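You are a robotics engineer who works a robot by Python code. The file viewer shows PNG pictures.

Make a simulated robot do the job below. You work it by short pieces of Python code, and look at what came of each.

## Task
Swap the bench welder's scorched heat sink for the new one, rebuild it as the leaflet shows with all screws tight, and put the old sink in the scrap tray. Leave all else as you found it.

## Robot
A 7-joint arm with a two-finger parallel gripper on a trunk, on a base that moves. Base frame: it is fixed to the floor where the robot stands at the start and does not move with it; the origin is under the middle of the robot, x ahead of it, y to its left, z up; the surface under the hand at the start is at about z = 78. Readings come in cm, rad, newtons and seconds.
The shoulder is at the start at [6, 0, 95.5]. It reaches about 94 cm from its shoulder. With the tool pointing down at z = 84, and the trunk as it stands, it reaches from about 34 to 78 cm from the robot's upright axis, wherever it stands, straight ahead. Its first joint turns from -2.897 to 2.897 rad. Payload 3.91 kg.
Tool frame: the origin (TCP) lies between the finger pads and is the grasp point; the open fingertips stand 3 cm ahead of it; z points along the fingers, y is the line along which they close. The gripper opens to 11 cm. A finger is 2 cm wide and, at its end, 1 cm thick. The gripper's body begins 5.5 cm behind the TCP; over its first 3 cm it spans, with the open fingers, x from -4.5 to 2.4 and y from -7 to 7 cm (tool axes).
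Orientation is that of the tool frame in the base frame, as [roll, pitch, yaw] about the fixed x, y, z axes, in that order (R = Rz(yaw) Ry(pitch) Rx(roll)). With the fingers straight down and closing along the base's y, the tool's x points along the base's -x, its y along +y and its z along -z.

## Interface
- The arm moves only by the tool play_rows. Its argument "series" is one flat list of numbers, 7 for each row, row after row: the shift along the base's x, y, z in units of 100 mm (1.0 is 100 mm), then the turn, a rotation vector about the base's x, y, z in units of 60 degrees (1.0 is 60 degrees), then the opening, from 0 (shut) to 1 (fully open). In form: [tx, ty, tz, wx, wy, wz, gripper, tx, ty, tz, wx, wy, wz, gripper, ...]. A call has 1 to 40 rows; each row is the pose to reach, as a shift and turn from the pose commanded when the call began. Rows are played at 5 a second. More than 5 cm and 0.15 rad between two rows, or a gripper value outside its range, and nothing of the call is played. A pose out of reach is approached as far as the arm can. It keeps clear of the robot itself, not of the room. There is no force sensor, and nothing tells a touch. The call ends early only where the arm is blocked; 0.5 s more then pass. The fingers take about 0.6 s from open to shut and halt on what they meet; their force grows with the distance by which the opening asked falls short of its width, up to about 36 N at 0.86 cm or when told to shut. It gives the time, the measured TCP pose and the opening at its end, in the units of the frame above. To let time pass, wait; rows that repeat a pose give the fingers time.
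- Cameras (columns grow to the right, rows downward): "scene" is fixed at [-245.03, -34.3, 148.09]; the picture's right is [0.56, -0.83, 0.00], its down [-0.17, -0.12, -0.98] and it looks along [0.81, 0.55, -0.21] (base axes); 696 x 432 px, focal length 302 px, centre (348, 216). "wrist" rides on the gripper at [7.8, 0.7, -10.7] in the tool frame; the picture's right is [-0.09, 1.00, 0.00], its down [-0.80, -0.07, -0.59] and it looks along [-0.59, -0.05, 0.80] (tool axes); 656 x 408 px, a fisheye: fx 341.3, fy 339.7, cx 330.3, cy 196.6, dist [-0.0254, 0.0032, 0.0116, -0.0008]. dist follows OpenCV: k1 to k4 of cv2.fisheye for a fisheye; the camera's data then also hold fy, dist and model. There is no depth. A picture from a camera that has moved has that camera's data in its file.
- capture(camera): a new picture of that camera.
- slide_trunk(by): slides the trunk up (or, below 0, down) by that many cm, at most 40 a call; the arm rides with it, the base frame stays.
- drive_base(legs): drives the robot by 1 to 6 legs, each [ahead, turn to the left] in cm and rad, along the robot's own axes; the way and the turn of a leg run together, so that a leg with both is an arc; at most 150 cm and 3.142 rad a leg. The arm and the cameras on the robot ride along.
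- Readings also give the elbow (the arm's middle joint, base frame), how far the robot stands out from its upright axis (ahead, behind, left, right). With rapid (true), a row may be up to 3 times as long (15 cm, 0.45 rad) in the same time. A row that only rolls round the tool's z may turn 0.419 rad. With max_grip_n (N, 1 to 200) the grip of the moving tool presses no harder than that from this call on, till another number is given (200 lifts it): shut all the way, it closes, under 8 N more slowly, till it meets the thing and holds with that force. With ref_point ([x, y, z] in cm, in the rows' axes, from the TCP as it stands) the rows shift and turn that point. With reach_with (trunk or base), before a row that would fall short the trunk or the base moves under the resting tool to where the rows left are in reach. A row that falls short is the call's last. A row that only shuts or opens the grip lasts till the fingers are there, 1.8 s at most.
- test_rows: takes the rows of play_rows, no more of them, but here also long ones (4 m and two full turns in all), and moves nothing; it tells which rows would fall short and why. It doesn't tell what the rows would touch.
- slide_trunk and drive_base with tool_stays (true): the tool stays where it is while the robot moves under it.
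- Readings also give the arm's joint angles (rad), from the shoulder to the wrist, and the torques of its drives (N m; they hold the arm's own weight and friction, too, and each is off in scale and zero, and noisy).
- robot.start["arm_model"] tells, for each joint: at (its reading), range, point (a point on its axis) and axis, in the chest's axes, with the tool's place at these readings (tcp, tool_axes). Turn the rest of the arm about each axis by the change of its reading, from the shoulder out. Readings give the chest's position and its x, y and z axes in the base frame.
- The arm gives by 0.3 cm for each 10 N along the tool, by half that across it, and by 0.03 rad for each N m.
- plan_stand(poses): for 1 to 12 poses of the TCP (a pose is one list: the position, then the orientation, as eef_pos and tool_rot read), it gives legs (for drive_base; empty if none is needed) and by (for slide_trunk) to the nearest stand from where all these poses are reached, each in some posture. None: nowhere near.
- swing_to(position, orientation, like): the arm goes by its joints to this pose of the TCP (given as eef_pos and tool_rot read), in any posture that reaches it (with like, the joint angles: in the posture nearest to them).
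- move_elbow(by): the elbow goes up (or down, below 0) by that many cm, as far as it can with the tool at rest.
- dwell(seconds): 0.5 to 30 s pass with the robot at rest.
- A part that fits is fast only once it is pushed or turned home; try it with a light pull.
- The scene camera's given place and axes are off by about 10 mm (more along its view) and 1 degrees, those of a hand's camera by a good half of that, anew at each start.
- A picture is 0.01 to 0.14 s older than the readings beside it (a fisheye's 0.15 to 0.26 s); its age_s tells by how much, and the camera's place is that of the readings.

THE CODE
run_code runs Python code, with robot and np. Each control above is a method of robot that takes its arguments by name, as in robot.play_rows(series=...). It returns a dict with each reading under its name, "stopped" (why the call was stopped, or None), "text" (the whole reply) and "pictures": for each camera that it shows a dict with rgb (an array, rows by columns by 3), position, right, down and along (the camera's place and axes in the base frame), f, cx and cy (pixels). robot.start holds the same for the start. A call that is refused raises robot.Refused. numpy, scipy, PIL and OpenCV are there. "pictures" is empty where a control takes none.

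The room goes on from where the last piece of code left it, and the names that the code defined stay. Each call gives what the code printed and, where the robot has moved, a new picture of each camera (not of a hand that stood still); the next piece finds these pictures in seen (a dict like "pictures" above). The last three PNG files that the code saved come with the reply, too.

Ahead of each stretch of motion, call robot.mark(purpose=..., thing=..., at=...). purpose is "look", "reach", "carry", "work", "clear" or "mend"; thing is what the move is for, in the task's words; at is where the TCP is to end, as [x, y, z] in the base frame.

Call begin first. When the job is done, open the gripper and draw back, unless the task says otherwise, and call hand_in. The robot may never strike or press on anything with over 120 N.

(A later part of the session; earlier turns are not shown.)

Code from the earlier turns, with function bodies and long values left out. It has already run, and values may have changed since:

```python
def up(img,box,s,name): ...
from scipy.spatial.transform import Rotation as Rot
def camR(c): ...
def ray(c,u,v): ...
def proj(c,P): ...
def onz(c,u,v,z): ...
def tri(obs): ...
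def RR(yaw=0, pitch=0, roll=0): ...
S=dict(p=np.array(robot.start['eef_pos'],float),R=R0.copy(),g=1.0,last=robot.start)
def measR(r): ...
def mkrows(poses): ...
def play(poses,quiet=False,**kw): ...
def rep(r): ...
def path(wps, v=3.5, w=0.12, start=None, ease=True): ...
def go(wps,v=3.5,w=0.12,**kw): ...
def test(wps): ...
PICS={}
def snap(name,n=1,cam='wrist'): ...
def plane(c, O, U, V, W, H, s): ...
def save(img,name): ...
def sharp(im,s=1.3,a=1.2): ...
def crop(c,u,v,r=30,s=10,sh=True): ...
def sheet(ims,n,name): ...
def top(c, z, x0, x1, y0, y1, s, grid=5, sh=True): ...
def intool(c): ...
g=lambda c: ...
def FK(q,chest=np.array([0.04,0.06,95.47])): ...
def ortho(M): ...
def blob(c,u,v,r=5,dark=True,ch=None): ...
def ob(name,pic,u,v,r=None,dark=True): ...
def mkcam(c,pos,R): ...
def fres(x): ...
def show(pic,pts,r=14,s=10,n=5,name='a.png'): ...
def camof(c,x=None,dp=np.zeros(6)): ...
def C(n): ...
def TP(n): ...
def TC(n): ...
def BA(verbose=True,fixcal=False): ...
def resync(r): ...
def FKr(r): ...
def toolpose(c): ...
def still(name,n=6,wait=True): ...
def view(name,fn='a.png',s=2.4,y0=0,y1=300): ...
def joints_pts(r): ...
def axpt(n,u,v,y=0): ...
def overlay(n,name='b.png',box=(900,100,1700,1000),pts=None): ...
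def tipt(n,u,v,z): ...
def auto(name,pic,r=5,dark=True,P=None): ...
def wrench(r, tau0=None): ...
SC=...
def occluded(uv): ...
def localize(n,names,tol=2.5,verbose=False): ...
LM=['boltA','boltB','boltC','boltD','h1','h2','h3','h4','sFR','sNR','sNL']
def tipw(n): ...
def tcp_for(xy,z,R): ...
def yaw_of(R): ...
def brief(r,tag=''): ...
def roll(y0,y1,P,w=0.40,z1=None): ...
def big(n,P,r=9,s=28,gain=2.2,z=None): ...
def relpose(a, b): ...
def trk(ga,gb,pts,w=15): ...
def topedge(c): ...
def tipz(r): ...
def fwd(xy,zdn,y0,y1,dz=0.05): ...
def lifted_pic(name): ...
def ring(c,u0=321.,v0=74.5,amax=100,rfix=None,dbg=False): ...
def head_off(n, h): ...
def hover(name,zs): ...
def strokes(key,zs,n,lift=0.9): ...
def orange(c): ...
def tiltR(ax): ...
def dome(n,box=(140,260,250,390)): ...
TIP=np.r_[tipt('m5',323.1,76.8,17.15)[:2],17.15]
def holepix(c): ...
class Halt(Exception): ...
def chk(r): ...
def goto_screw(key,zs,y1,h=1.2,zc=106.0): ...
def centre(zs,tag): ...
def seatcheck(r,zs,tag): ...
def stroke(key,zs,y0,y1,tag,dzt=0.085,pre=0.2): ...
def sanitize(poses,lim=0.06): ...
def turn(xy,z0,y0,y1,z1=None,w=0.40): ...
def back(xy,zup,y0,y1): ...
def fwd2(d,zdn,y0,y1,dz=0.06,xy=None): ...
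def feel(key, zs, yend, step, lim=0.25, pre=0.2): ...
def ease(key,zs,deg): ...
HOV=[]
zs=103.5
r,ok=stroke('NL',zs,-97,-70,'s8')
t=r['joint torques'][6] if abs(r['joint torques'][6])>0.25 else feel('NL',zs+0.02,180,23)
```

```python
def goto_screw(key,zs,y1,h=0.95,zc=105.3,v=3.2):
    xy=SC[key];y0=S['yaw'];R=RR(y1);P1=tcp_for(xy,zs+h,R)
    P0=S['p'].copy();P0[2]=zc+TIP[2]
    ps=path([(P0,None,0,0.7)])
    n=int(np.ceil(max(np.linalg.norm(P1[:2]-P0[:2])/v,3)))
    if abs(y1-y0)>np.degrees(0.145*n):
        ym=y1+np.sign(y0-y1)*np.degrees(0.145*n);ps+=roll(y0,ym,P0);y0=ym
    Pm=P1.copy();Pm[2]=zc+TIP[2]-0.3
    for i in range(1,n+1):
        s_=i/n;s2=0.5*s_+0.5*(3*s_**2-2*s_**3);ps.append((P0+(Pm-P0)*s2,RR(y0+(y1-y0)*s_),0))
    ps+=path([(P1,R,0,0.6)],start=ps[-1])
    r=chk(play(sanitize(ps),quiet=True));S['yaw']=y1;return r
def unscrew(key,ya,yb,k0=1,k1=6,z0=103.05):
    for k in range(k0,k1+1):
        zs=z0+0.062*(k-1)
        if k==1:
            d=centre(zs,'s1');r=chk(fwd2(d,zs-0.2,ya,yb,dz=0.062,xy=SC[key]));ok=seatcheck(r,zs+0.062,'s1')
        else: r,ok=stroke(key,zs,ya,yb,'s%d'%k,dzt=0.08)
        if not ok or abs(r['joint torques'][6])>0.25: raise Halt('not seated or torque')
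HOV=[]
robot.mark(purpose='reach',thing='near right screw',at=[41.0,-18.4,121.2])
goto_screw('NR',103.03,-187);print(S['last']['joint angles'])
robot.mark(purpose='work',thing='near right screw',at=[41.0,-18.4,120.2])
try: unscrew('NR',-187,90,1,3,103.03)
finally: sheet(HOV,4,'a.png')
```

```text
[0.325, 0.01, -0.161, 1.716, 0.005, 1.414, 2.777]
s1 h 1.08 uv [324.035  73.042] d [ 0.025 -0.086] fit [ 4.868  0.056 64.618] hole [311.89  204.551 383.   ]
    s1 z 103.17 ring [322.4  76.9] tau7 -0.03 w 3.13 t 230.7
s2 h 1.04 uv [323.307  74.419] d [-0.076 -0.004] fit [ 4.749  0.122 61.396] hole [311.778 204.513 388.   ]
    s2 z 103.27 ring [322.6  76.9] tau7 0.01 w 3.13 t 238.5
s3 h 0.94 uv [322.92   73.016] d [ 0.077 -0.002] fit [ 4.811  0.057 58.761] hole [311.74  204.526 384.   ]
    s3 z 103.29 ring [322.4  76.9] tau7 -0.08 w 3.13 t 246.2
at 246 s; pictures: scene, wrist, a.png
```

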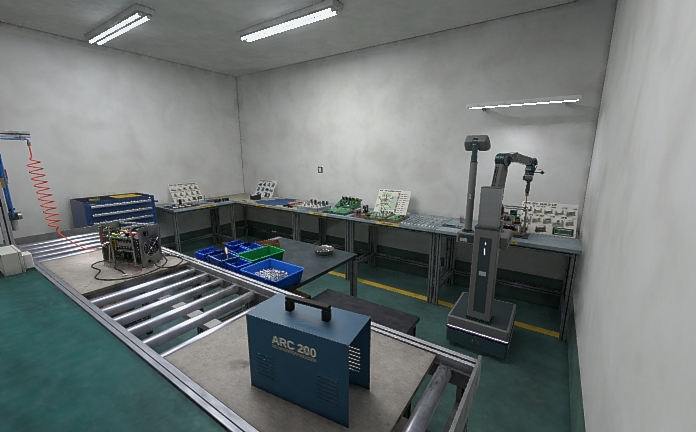

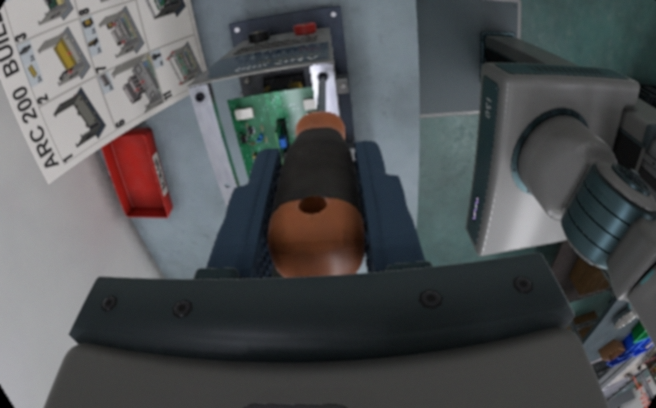

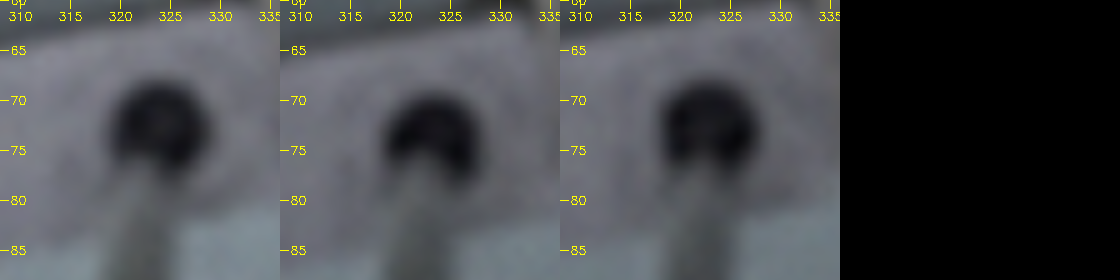

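```python
HOV=[]
def finish(key,ya,yb,zs):
    r,ok=stroke(key,zs,ya,ya+130,'s7',dzt=0.06)
    t=r['joint torques'][6] if abs(r['joint torques'][6])>0.25 else feel(key,zs+0.03,yb,24.6)
    print('stop',t,S['yaw']);return t
try:
    unscrew('NR',-187,90,4,6,103.08)
    finish('NR',-187,90,103.46)
finally: sheet(HOV,4,'a.png')
```

```text
s4 h 0.95 uv [323.616  73.974] d [-0.021 -0.04 ] fit [ 4.8    0.11  53.951] hole [311.77  204.569 383.   ]
    s4 z 103.37 ring [322.4  76.7] tau7 -0.06 w 3.13 t 253.8
s5 h 0.94 uv [323.168  73.488] d [ 0.031 -0.013] fit [ 4.812  0.122 55.242] hole [311.872 204.669 384.   ]
    s5 z 103.36 ring [322.3  77. ] tau7 -0.02 w 3.13 t 261.5
s6 h 0.90 uv [322.962  73.733] d [0.026 0.007] fit [ 4.795  0.065 55.127] hole [311.766 204.607 384.   ]
    s6 z 103.47 ring [322.4  76.8] tau7 0.01 w 3.13 t 269.3
s7 h 0.95 uv [323.516  73.161] d [ 0.051 -0.045] fit [ 4.765  0.103 52.092] hole [311.796 204.657 388.   ]
    s7 z 103.46 ring [322.2  76.7] tau7 -0.06 w 3.13 t 275.7
      -32.4 [ 40.91 -18.33 103.55] 0.05 3.13 dyaw 0.005
      -7.799999999999997 [ 40.9  -18.3  103.56] 0.01 3.13 dyaw 0.007
      16.800000000000004 [ 40.95 -18.4  103.51] 0.04 3.13 dyaw 0.010
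      41.400000000000006 [ 41.   -18.38 103.58] -0.02 3.13 dyaw 0.008
      66.0 [ 40.94 -18.43 103.5 ] 0.01 3.13 dyaw -0.001
      90.0 [ 40.91 -18.45 103.48] -0.02 3.13 dyaw 0.003
stop 0 90.0
at 281 s; pictures: scene, wrist, a.png
```

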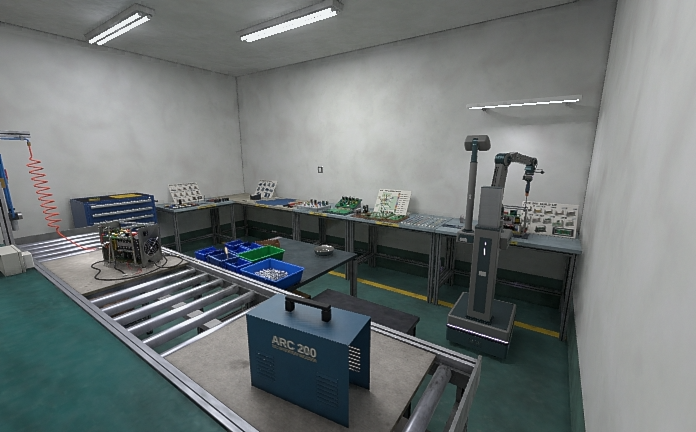

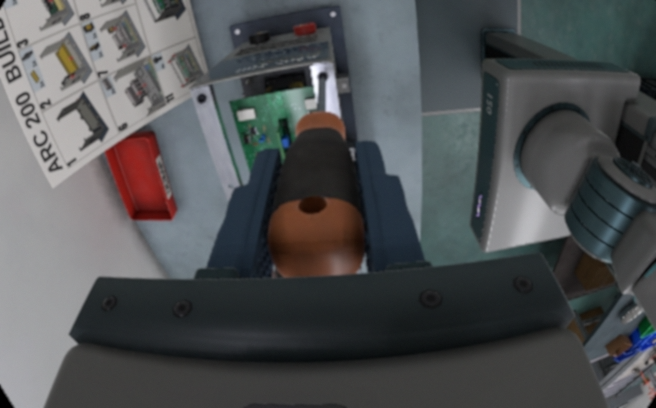

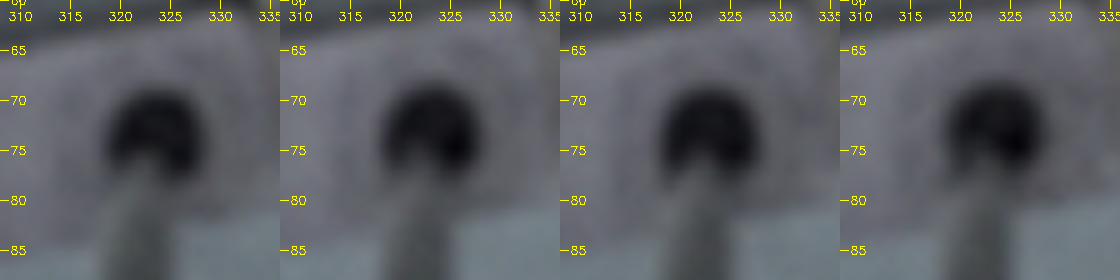

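```python
HOV=[]
feel('NR',103.5,136,23)
robot.mark(purpose='reach',thing='far right screw',at=[52.0,-18.5,121.2])
goto_screw('FR',103.05,-187);print(S['last']['joint angles'])
robot.mark(purpose='work',thing='far right screw',at=[52.0,-18.5,120.2])
try: unscrew('FR',-187,90,1,6,103.07)
finally: sheet(HOV,4,'a.png')
```

```text
113.0 [ 40.99 -18.42 103.48] -0.04 3.13 dyaw 0.003
      136.0 [ 41.01 -18.41 103.51] -0.08 3.13 dyaw 0.001
[0.183, 0.295, -0.265, 1.367, 0.082, 1.492, 2.822]
s1 h 1.02 uv [323.717  73.578] d [-0.003 -0.05 ] fit [ 4.862  0.113 61.999] hole [312.062 204.779 384.   ]
    s1 z 103.17 ring [322.  77.] tau7 -0.02 w 3.13 t 291.7
s2 h 0.96 uv [323.859  74.453] d [-0.068 -0.049] fit [ 4.912  0.11  60.547] hole [312.057 204.792 384.   ]
    s2 z 103.18 ring [322.1  76.8] tau7 -0.06 w 3.13 t 299.7
s3 h 1.03 uv [323.693  74.951] d [-0.13  -0.026] fit [ 4.949  0.059 54.556] hole [311.953 204.753 385.   ]
    s3 z 103.24 ring [322.3  76.8] tau7 0.0 w 3.13 t 307.6
s4 h 0.88 uv [324.132  73.616] d [ 0.021 -0.094] fit [ 4.848  0.093 53.534] hole [311.881 204.765 387.   ]
    s4 z 103.31 ring [322.3  76.7] tau7 -0.03 w 3.13 t 315.3
s5 h 0.91 uv [324.452  73.998] d [-0.028 -0.11 ] fit [ 4.871  0.086 54.015] hole [312.016 204.731 387.   ]
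    s5 z 103.41 ring [322.4  76.8] tau7 -0.02 w 3.13 t 323.3
s6 h 0.90 uv [323.559  74.614] d [-0.059 -0.027] fit [ 4.968  0.112 53.839] hole [312.052 204.722 385.   ]
    s6 z 103.44 ring [322.   76.9] tau7 0.04 w 3.13 t 331.0
at 331 s; pictures: scene, wrist, a.png
```

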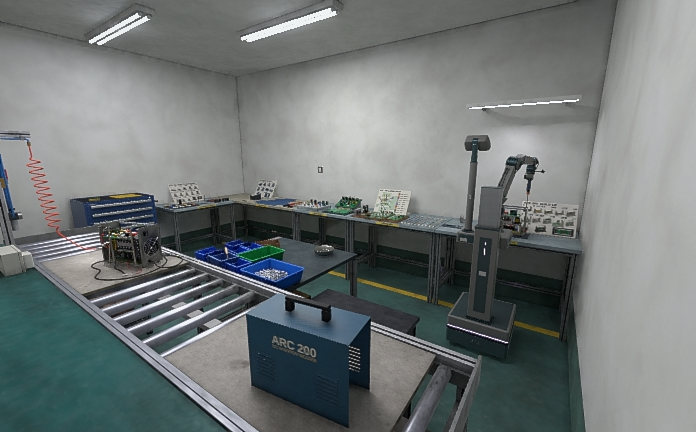

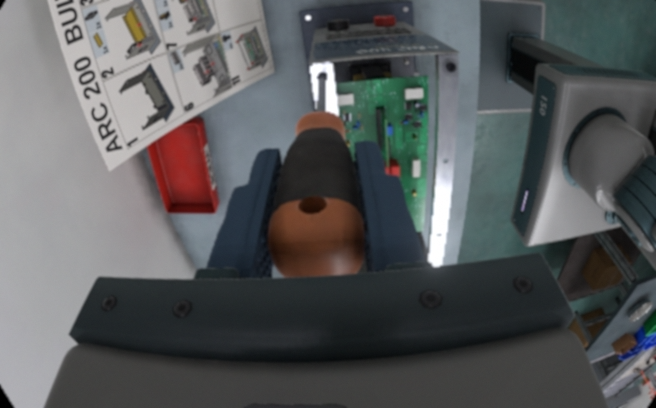

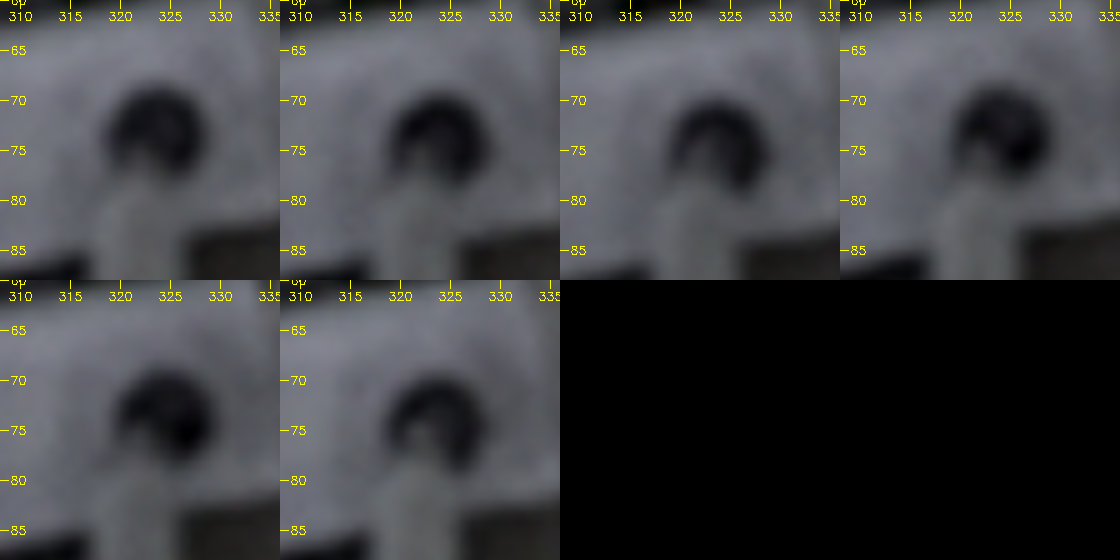

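```python
REF=np.array([322.25,76.85]);TIP=np.r_[tipt('m5',*REF,17.15)[:2],17.15];print(TIP)
HOV=[]
try: finish('FR',-187,139,103.45)
finally: sheet(HOV,4,'a.png')
```

```text
[ 0.005  0.042 17.15 ]
s7 h 0.99 uv [323.741  74.289] d [-0.067 -0.102] fit [ 4.893  0.088 49.466] hole [311.995 204.765 388.   ]
    s7 z 103.45 ring [322.1  77. ] tau7 -0.01 w 3.13 t 337.4
      -32.4 [ 51.91 -18.45 103.46] 0.03 3.13 dyaw -0.003
      -7.799999999999997 [ 52.06 -18.44 103.44] 0.03 3.13 dyaw 0.002
      16.800000000000004 [ 52.03 -18.45 103.41] -0.01 3.13 dyaw 0.001
      41.400000000000006 [ 52.02 -18.53 103.45] -0.07 3.13 dyaw 0.001
      66.0 [ 52.04 -18.54 103.45] 0.03 3.13 dyaw 0.004
      90.6 [ 52.01 -18.44 103.48] 0.03 3.13 dyaw 0.006
      115.19999999999999 [ 51.99 -18.47 103.45] -0.04 3.13 dyaw 0.003
      139.0 [ 51.98 -18.49 103.46] 0.02 3.13 dyaw -0.000
stop 0 139.0
at 344 s; pictures: scene, wrist, a.png
```

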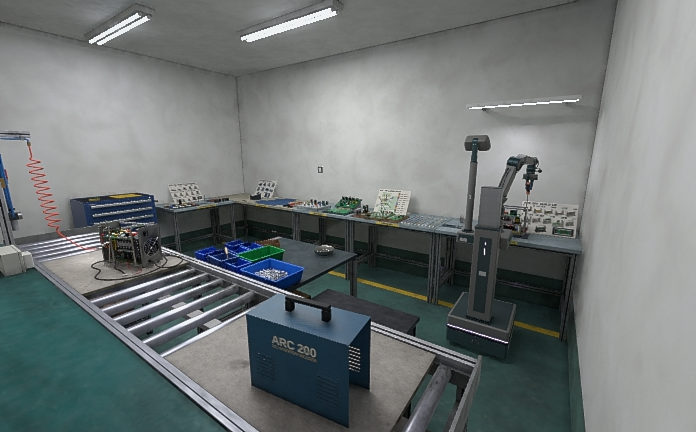

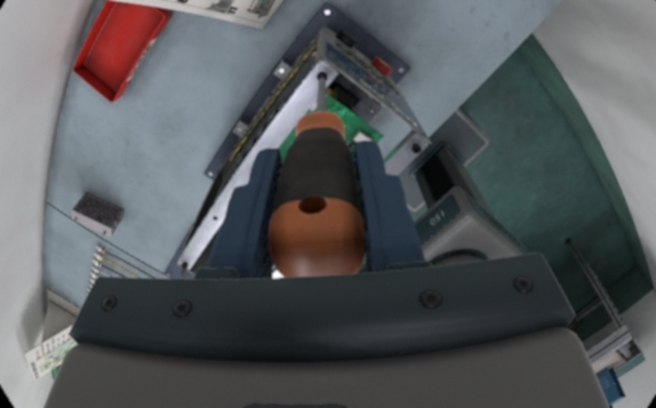

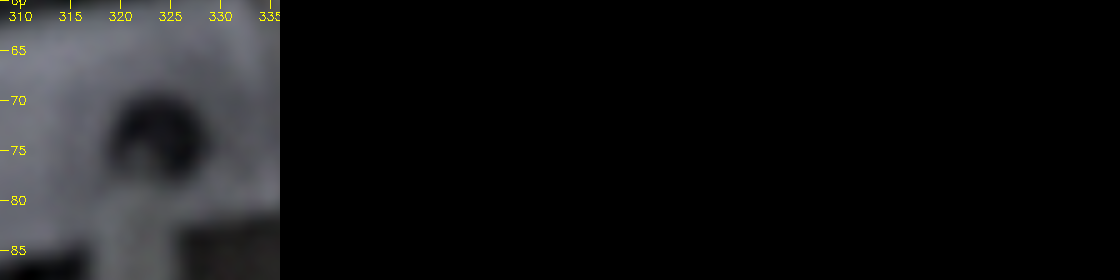

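```python
HOV=[]
robot.mark(purpose='mend',thing='far left screw',at=[52.1,10.9,120.5])
goto_screw('FL',103.48,80)
d=centre(103.48,'FL');PICS['fl9']=PICS['u'];localize('fl9',LM,verbose=True);print(tipw('fl9')[:2]+d)
P0=S['p']+np.r_[d,0];P1=P0.copy();P1[2]=103.3+TIP[2]
r=chk(go([((P0+P1)/2+[0,0,0.1],None,0,1.0),(P1,None,0,0.4)],quiet=True));brief(r,'down')
t=feel('FL',103.48,50,10);print(t)
still('fl10');overlay('fl10');sheet(HOV,1,'a.png')
```

```text
FL h 0.94 uv [319.693  73.806] d [ 0.212 -0.068] fit [  4.361   0.12  156.904] hole [311.856 204.169 402.   ]
[('h1', [0.2, 0.2]), ('h2', [0.3, 0.1]), ('sNL', [-0.4, -0.3])] [ 0.017 -0.033 -0.016  0.001  0.     0.001]
[52.182 10.885]
down t 348.1 tip [ 52.386  10.97  103.818] dyaw 0.000 w 3.13 q7 -1.033 tau [0.52, -9.9, 1.2, -3.53, 0.08, 0.21, -0.05]
      70 [ 52.43  10.91 103.82] -0.01 3.13 dyaw 0.006
      60 [ 52.34  10.85 103.77] 0.02 3.13 dyaw 0.005
      50 [ 52.4   10.77 103.82] 0.02 3.13 dyaw 0.001
0
fl10 pose [ 52.211  10.854 120.891] err [ 0.001 -0.055  0.457] roterr [-0.003 -0.011 -0.   ] w 3.13 tau [0.2, -8.5, 1.13, -3.25, 0.04, 0.28, 0.0]
at 350 s; pictures: scene, wrist, b.png, a.png
```

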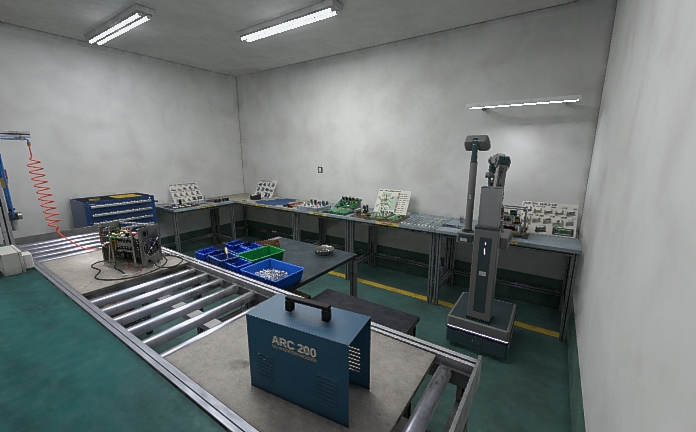

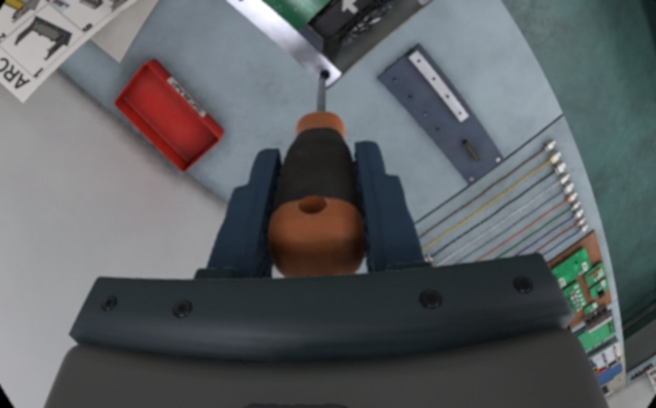

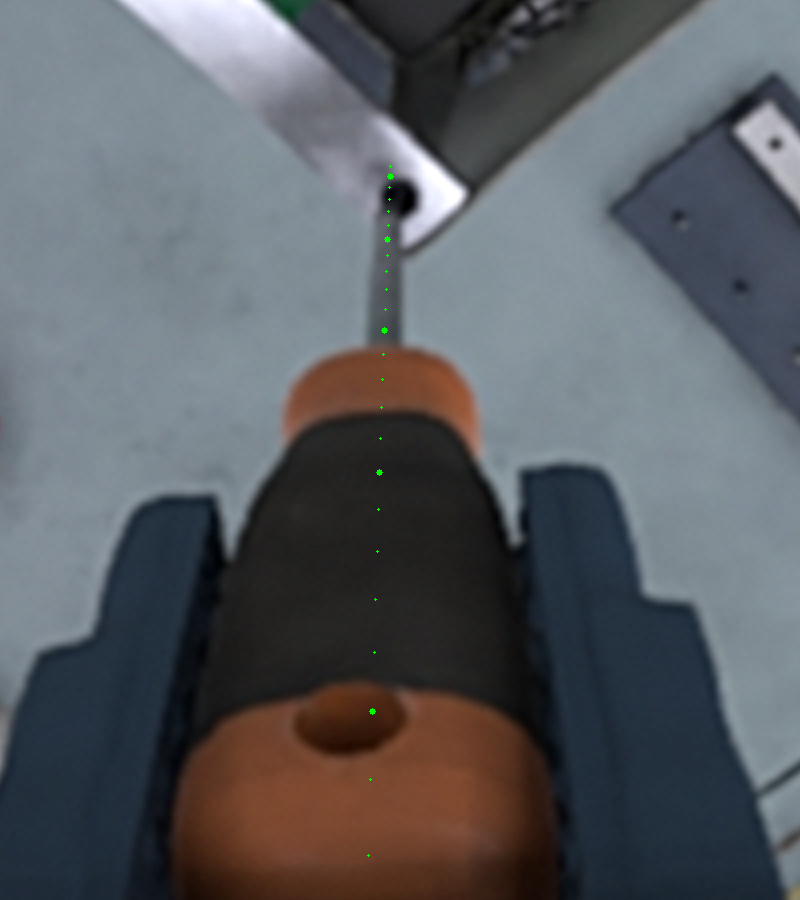

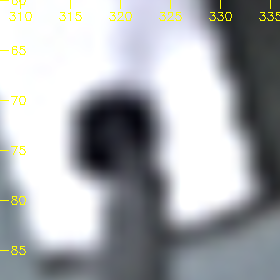

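```python
HOV=[]
def land(key,zs,tag,pre=0.2,tol=0.09,hmin=0.55):
    for it in range(4):
        d=centre(zs,tag)
        if np.linalg.norm(d)<tol or it==3: break
        P=S['p']+np.r_[0.8*d,0];P[2]=max(P[2]-0.2,zs+hmin+TIP[2])
        chk(play([(P,S['R'],0)],quiet=True))
    P1=S['p']+np.r_[0.8*d,0];P1[2]=zs-pre+TIP[2]
    r=chk(go([(P1,None,0,0.35)],quiet=True));brief(r,'down');return r
chk(go([(tcp_for(SC['FL'],104.3,RR(80)),RR(80),0,0.25)],w=0.14,quiet=True));S['yaw']=80
land('FL',103.48,'FL')
t=feel('FL',103.48,50,15);print(t)
still('fl10');overlay('fl10');sheet(HOV,4,'a.png')
```

```text
FL h 0.79 uv [321.649  71.853] d [-0.003 -0.235] fit [  4.634   0.079 161.468] hole [311.891 204.168 405.   ]
FL h 0.55 uv [323.16   74.781] d [-0.076 -0.01 ] fit [  4.72    0.112 165.723] hole [311.801 204.214 402.   ]
down t 354.2 tip [ 52.097  10.898 103.557] dyaw -0.003 w 3.13 q7 -1.04 tau [0.23, -11.26, 0.78, -4.74, -0.28, 0.05, 0.01]
      65 [ 52.12  10.9  103.6 ] 0.01 3.13 dyaw 0.006
      50 [ 52.1   10.88 103.55] -0.05 3.13 dyaw 0.007
0
fl10 pose [ 52.074  10.828 120.682] err [-0.072 -0.028  0.252] roterr [ 0.001 -0.003  0.005] w 3.13 tau [0.17, -11.72, 1.27, -5.59, -0.03, -0.22, 0.01]
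at 356 s; pictures: scene, wrist, b.png, a.png
```

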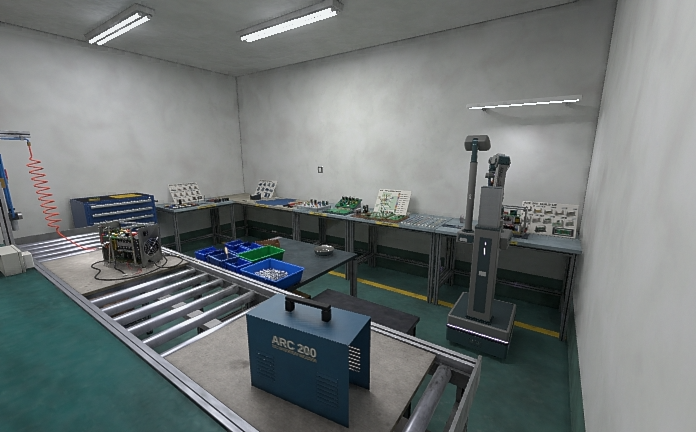

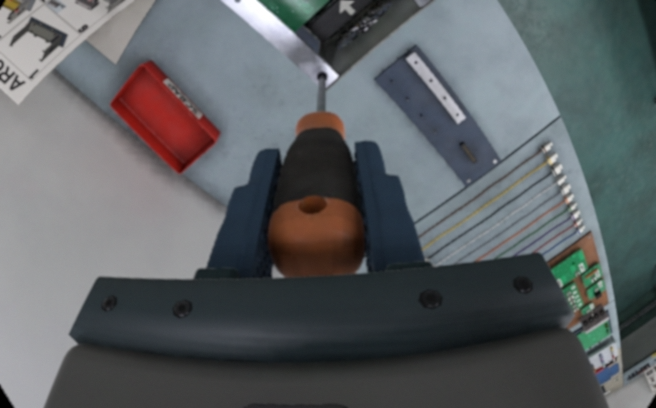

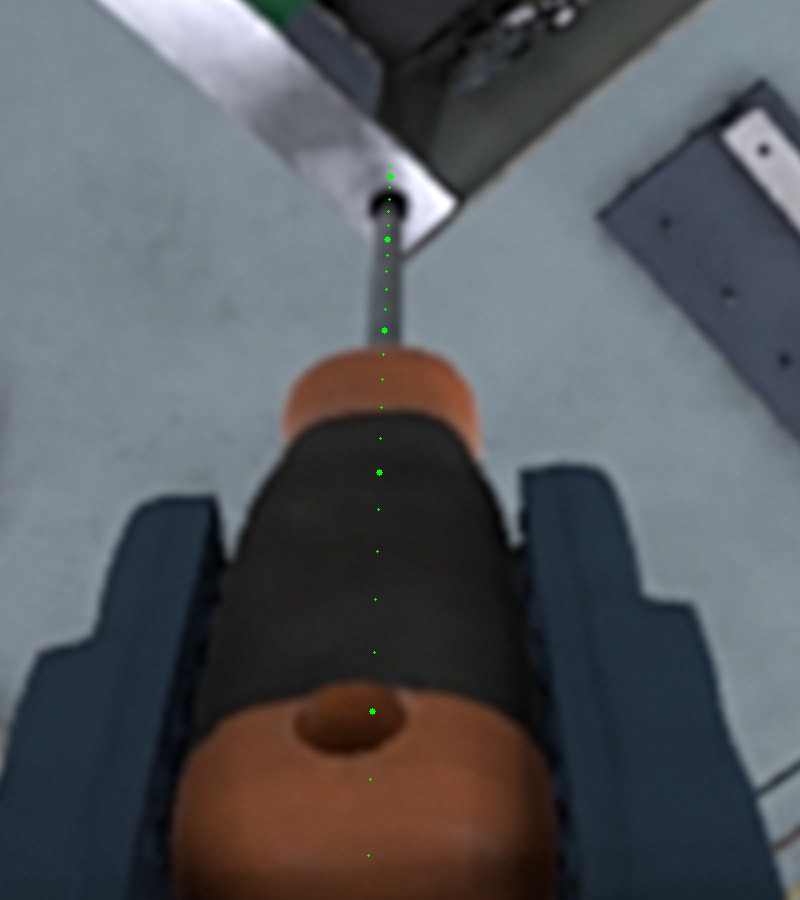

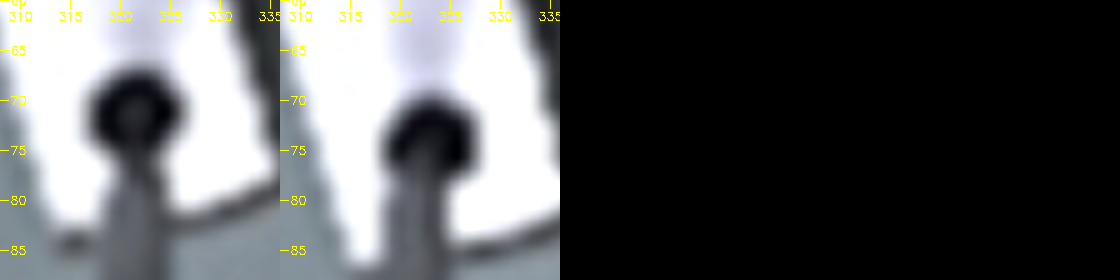

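```python
t=feel('FL',103.48,76,26) or feel('FL',103.48,184,18);print(t,S['yaw'])
```

```text
76 [ 52.11  10.83 103.48] 0.01 3.13 dyaw -0.002
      94 [ 52.15  10.87 103.48] 0.05 3.13 dyaw -0.001
      112 [ 52.16  10.84 103.5 ] -0.04 3.13 dyaw 0.007
      130 [ 52.1   10.94 103.54] 0.01 3.13 dyaw 0.005
      148 [ 52.06  10.92 103.54] 0.04 3.13 dyaw 0.004
      166 [ 52.07  10.95 103.51] 0.02 3.13 dyaw 0.001
      184 [ 52.09  10.98 103.53] -0.06 3.13 dyaw 0.003
0 184
at 360 s; pictures: scene, wrist
```

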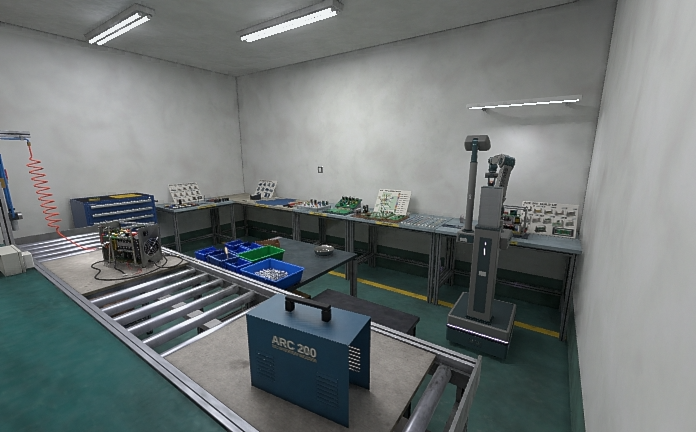

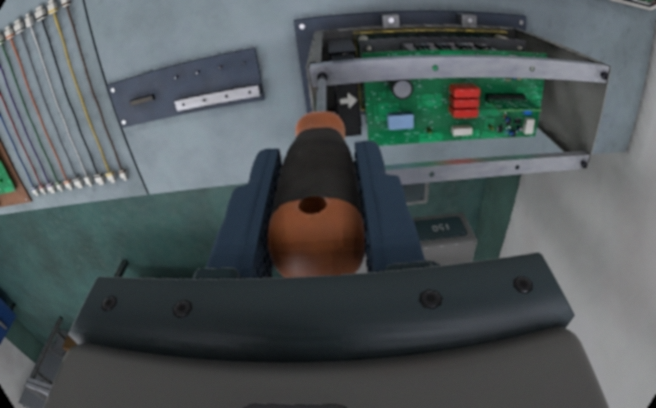

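```python
robot.mark(purpose='carry',thing='screwdriver',at=[65.8,19.6,81.3])
Rg=RR(0,36)
P0=S['p'].copy();P0[2]=123
ps=path([(P0,None,0,0.8)])+roll(184,70,P0)
ps+=path([([58,19,120],RR(30,0),0),([68,20,104],RR(0,22),0),([73.2,19.6,94],Rg,0,2.5),([73.4,19.6,92.2],Rg,0,0.9)],v=3.2,w=0.14,start=ps[-1])
r=chk(play(sanitize(ps)));S['yaw']=0
def arc(tipx,th0,th1,n,p_=1.5,drag=1.2,y=19.6):
    out=[];L_=17.15-p_
    for i in range(1,n+1):
        th=np.radians(th0+(th1-th0)*i/n);dr=drag*(54-np.degrees(th))/49
        piv=np.array([tipx-L_*np.cos(th)-dr,y,78.1+L_*np.sin(th)]);out.append((piv-Rg@np.array([0,0,p_]),Rg,0))
    return out
play(arc(83.5,54,16,8),max_grip_n=5)
still('ld1');view('ld1');overlay('ld1')
```

```text
t 366.2 pos [73.3, 19.73, 92.2] err [-0.1   0.13  0.  ] roterr [-0.003  0.004  0.001] w 3.13 
 q [-0.365, 0.803, -0.037, 1.487, -0.602, 0.311, 0.871] tau [-0.37, -24.87, -0.31, -6.63, -0.26, -0.53, 0.04]
t 368.2 pos [66.65, 19.76, 83.52] err [ 0.006  0.16  -0.107] roterr [-0.006 -0.003  0.002] w 3.18 
 q [-0.686, 0.888, -0.405, 1.749, -0.578, -0.024, 1.091] tau [0.45, -23.01, -3.2, -5.32, -0.05, -0.29, -0.05]
ld1 pose [66.685 19.79  83.568] err [ 0.041  0.19  -0.059] roterr [-0.004 -0.003  0.002] w 3.18 tau [0.57, -23.36, -2.88, -5.18, -0.06, -0.25, -0.07]
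at 369 s; pictures: scene, wrist, a.png, b.png
```

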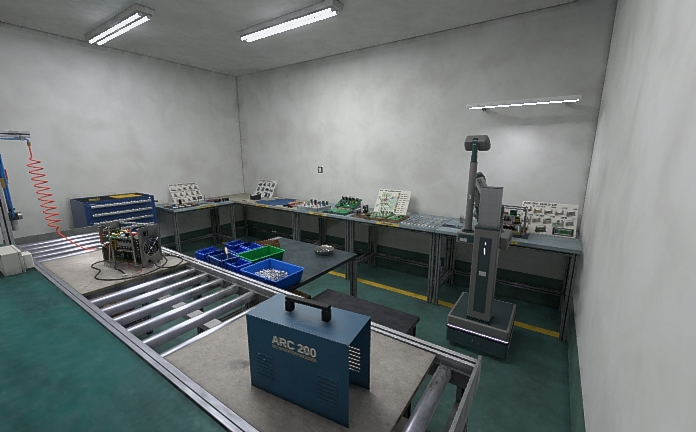

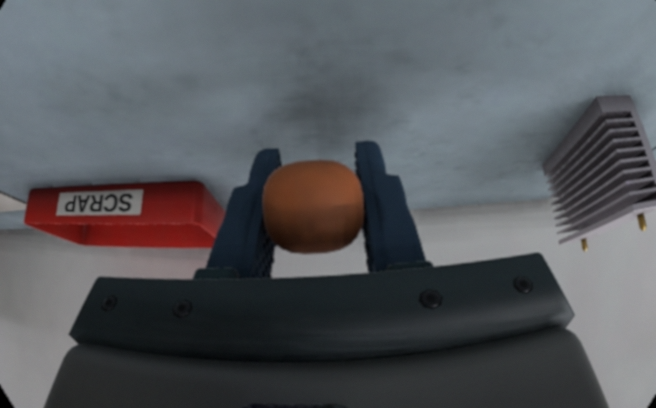

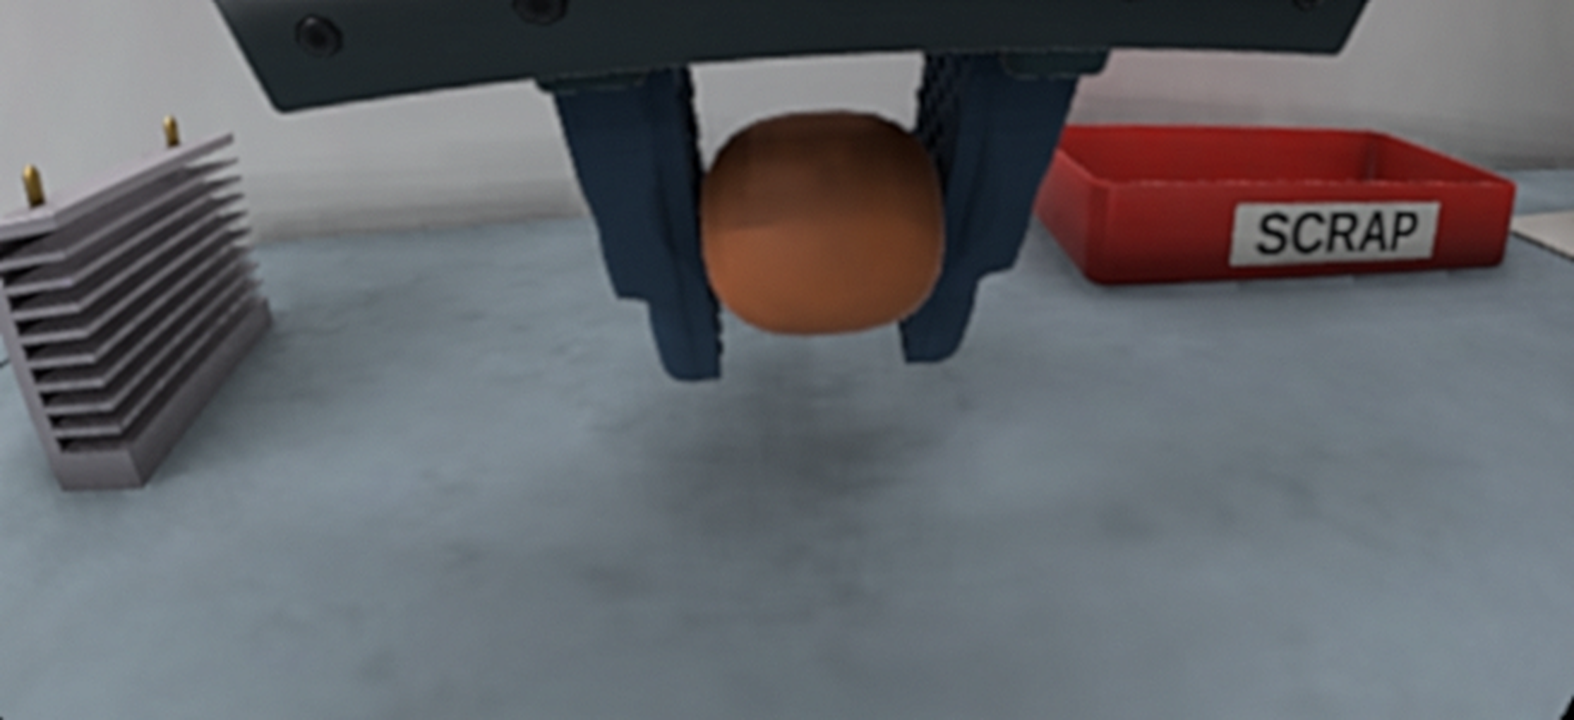

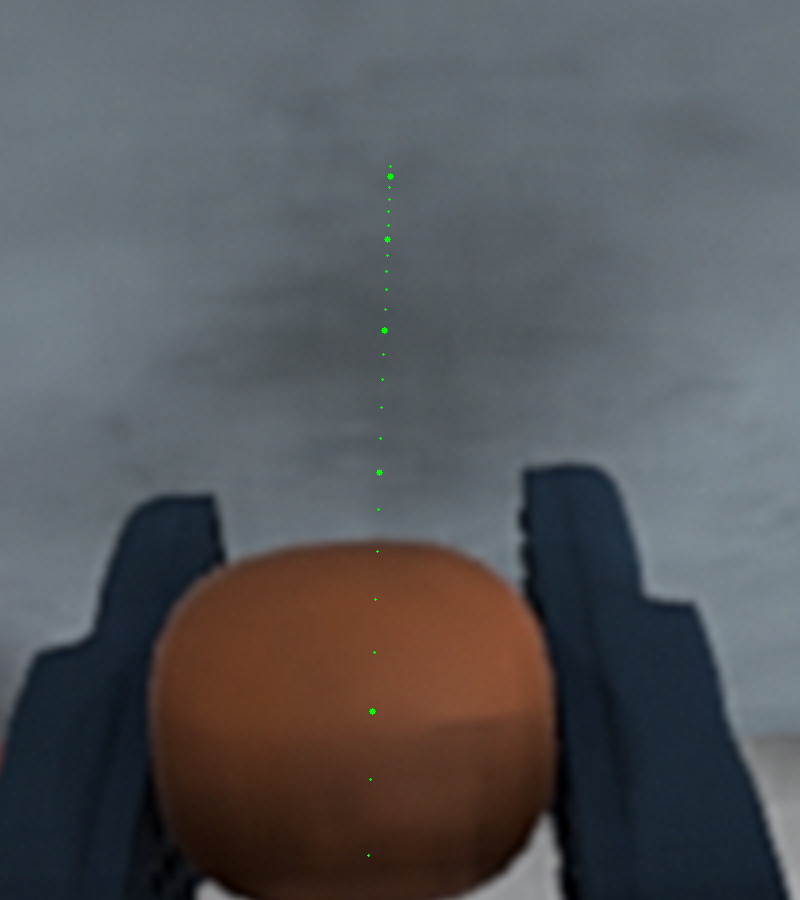

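```python
robot.mark(purpose='carry',thing='screwdriver',at=[64.9,19.6,81.2])
go([([65.0,19.5,81.25],Rg,0,0.8)],max_grip_n=2,quiet=True)
robot.mark(purpose='clear',thing='screwdriver',at=[64.9,19.6,81.2])
ps=[(S['p'],Rg,w_/11) for w_ in(2.9,3.0,3.08,3.14,3.19,3.23,3.27,3.32,3.4,3.6,4.0,4.5)]
play(ps)
still('ld2');view('ld2')
```

```text
t 373.5 pos [65.16, 19.52, 81.44] err [0.16 0.02 0.19] roterr [0.002 0.    0.003] w 4.57 
 q [-0.738, 0.929, -0.463, 1.796, -0.538, -0.105, 1.101] tau [0.47, -21.56, -3.52, -4.3, 0.06, -0.33, -0.02]
ld2 pose [65.071 19.541 81.351] err [0.071 0.041 0.101] roterr [0.002 0.001 0.003] w 4.57 tau [0.0, -21.87, -3.71, -4.54, 0.06, -0.26, 0.01]
at 374 s; pictures: scene, wrist, a.png
```

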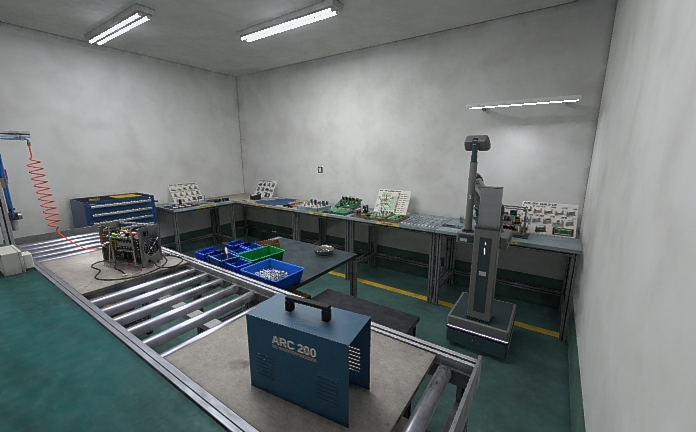

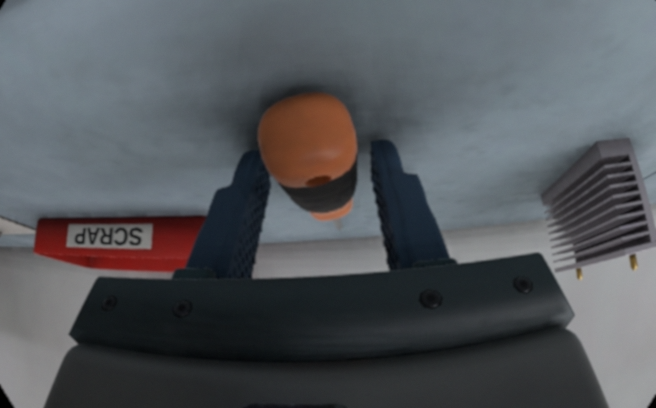

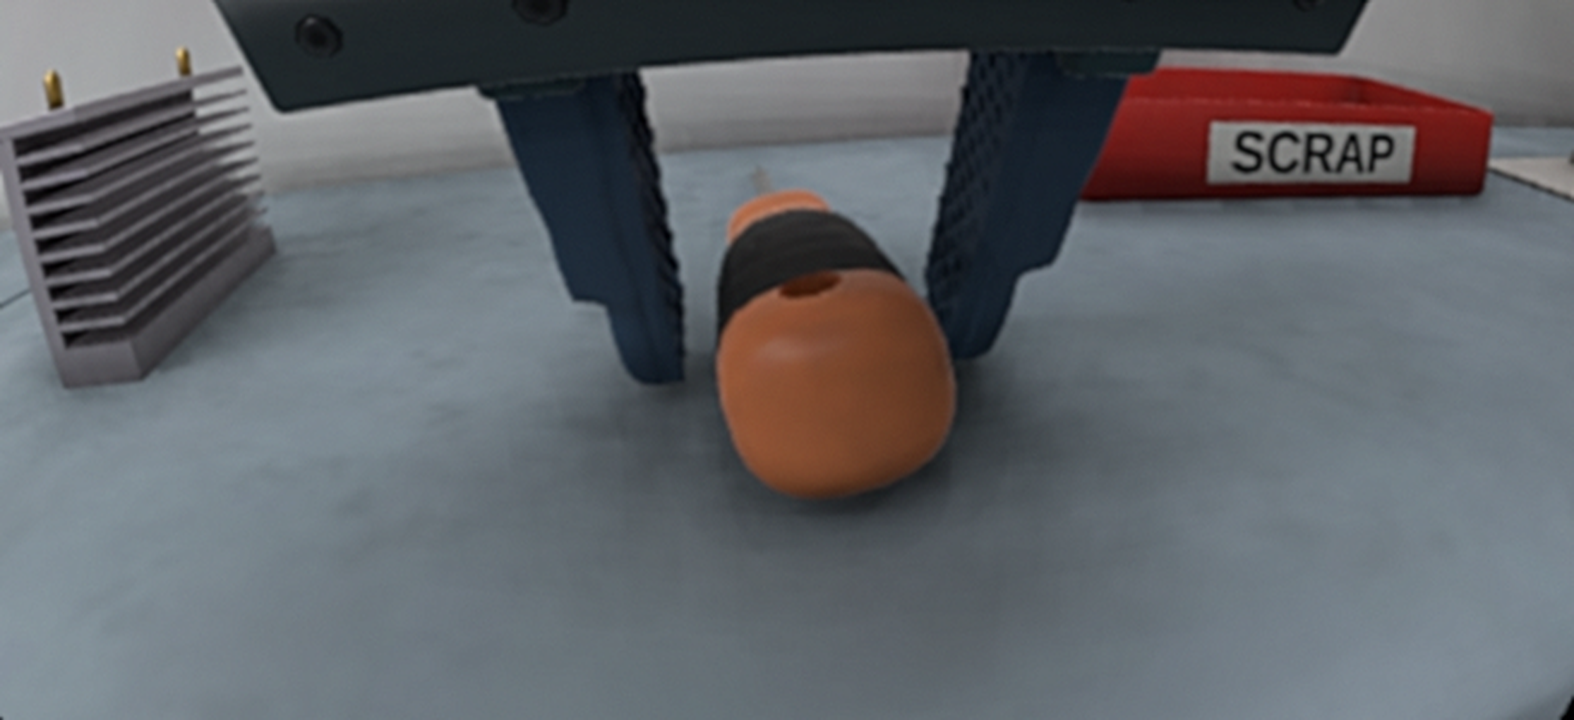

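```python
robot.mark(purpose='reach',thing='far left screw',at=[52.13,10.94,106.1])
G22=2.2/11
go([([64.5,19.8,87],Rg,0.42,2.5),([60,21,104],RR(0,12),0.3),([55,15.5,110],RR(0,2),G22,2.8),([52.13,10.94,109],RR(0),G22,1.8),([52.13,10.94,107.6],RR(0),G22,0.7)],max_grip_n=10)
still('p1');localize('p1',LM,verbose=True);view('p1');overlay('p1',box=(1000,300,1600,900))
```

```text
t 378.4 pos [52.08, 11.12, 107.57] err [-0.05  0.18 -0.03] roterr [-0.003 -0.002  0.003] w 2.32 
 q [0.033, 0.304, 0.328, 1.756, -0.112, 1.101, 0.33] tau [0.19, -15.0, 1.49, -6.96, 0.0, 0.1, -0.01]
p1 pose [ 52.079  11.021 107.615] err [-0.051  0.081  0.015] roterr [-0.003 -0.001  0.002] w 2.64 tau [0.04, -14.8, 1.34, -6.84, -0.05, 0.03, 0.0]
[('boltA', [-0.1, 0.1]), ('boltB', [-0.0, -0.0]), ('boltC', [-0.0, 0.0])] [ 0.018 -0.009 -0.005 -0.001 -0.001 -0.001]
at 379 s; pictures: scene, wrist, a.png, b.png
```

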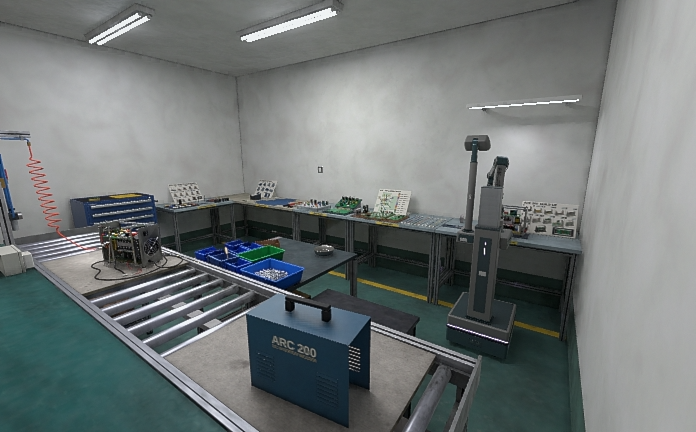

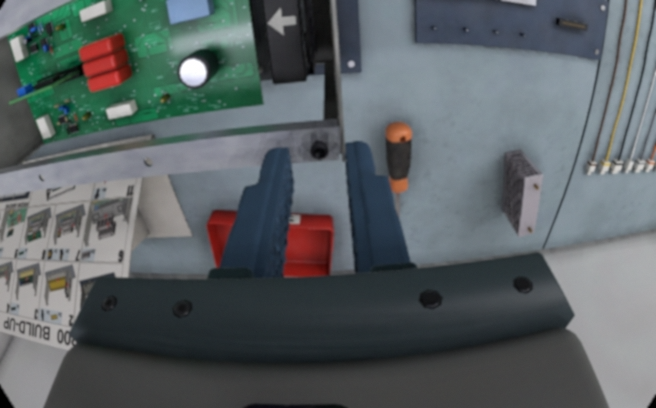

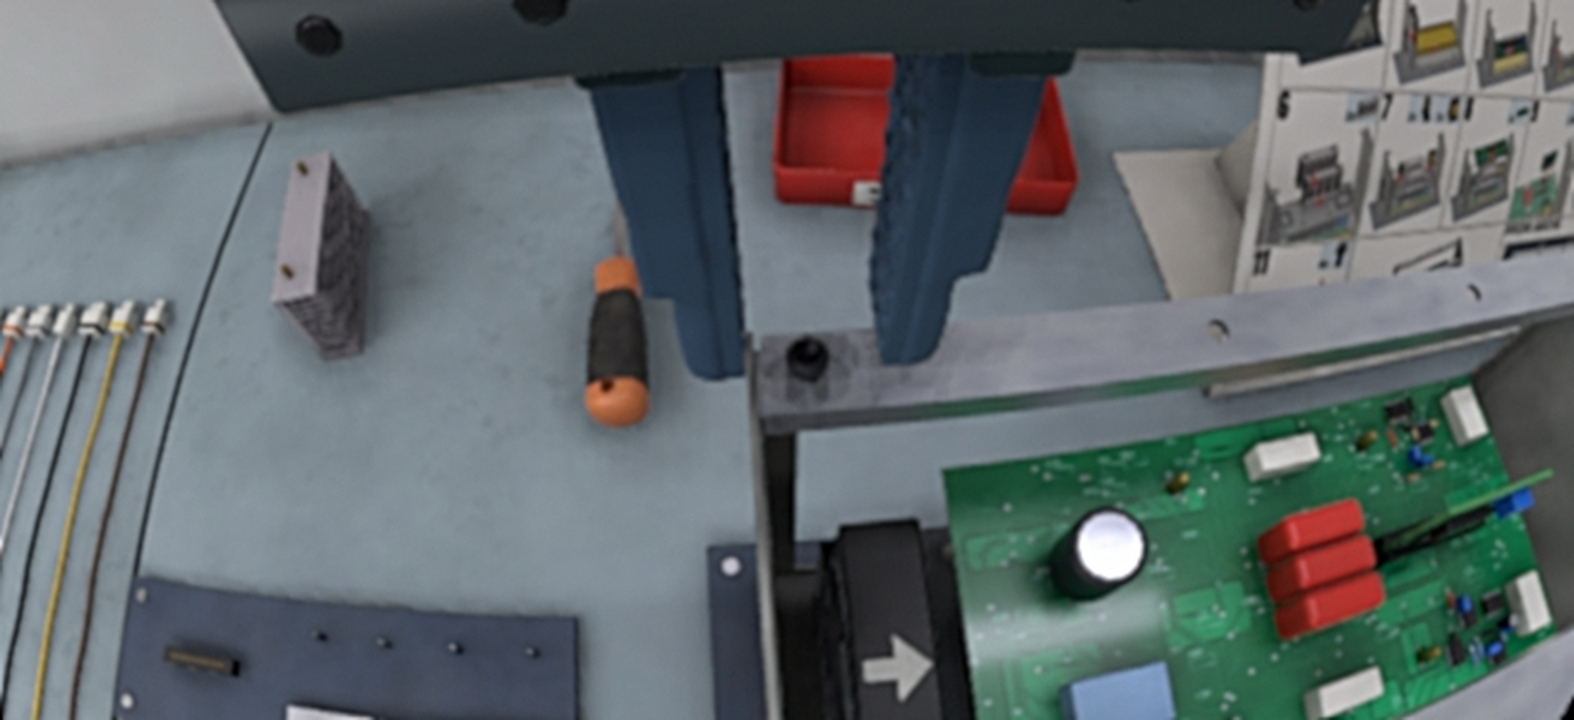

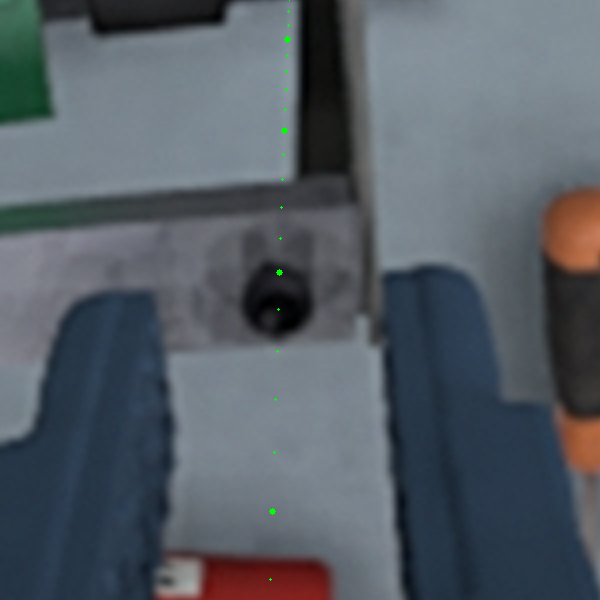

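```python
c=C('p1');uv=blob(PICS['p1'],319.3,150.3,12);H=onz(c,*uv,103.42);P,R=TP('p1');print(uv,H,P+R@[0,0,4.2])
d=H[:2]-(P+R@[0,0,4.2])[:2]
P1=S['p']+np.r_[0.7*d,0];P1[2]=106.12
go([(P1,None,G22,0.6)],quiet=True)
r=play([(P1,S['R'],0)],max_grip_n=10)
robot.mark(purpose='carry',thing='far left screw',at=[52.13,10.94,108.2])
r=go([(P1+[0,0,0.4],None,0,0.2)])
r=go([(P1+[0,0,2.0],None,0,0.5)])
still('p2');localize('p2',LM,verbose=True);overlay('p2',box=(1000,300,1600,900))
```

```text
(np.float64(318.76), np.float64(149.72)) [ 52.081  10.978 103.42 ] [ 52.104  10.998 103.41 ]
t 381.5 pos [52.2, 10.99, 106.11] err [ 0.086  0.064 -0.01 ] roterr [-0.008 -0.001  0.003] w 0.86 
 q [0.026, 0.321, 0.325, 1.775, -0.122, 1.066, 0.339] tau [-0.82, -15.1, 2.11, -6.86, 0.32, -0.19, 0.0]
t 382.3 pos [52.19, 11.07, 106.5] err [ 0.076  0.144 -0.02 ] roterr [-0.006 -0.     0.005] w 0.86 
 q [0.03, 0.314, 0.325, 1.775, -0.117, 1.072, 0.335] tau [0.37, -15.48, 1.34, -6.41, 0.03, 0.06, -0.06]
t 383.4 pos [52.24, 10.85, 108.04] err [ 0.126 -0.076 -0.08 ] roterr [-0.004 -0.     0.003] w 0.86 
 q [0.031, 0.302, 0.325, 1.742, -0.11, 1.115, 0.326] tau [0.12, -15.02, 1.05, -6.87, -0.02, 0.1, -0.02]
p2 pose [ 52.209  10.869 108.056] err [ 0.095 -0.057 -0.064] roterr [-0.005 -0.     0.003] w 0.86 tau [-0.3, -14.67, 1.27, -6.77, -0.06, 0.09, 0.01]
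[('boltA', [-0.0, 0.1]), ('boltC', [0.3, 0.0])] [ 0.022  0.045  0.006  0.002 -0.001 -0.001]
at 384 s; pictures: scene, wrist, b.png
```

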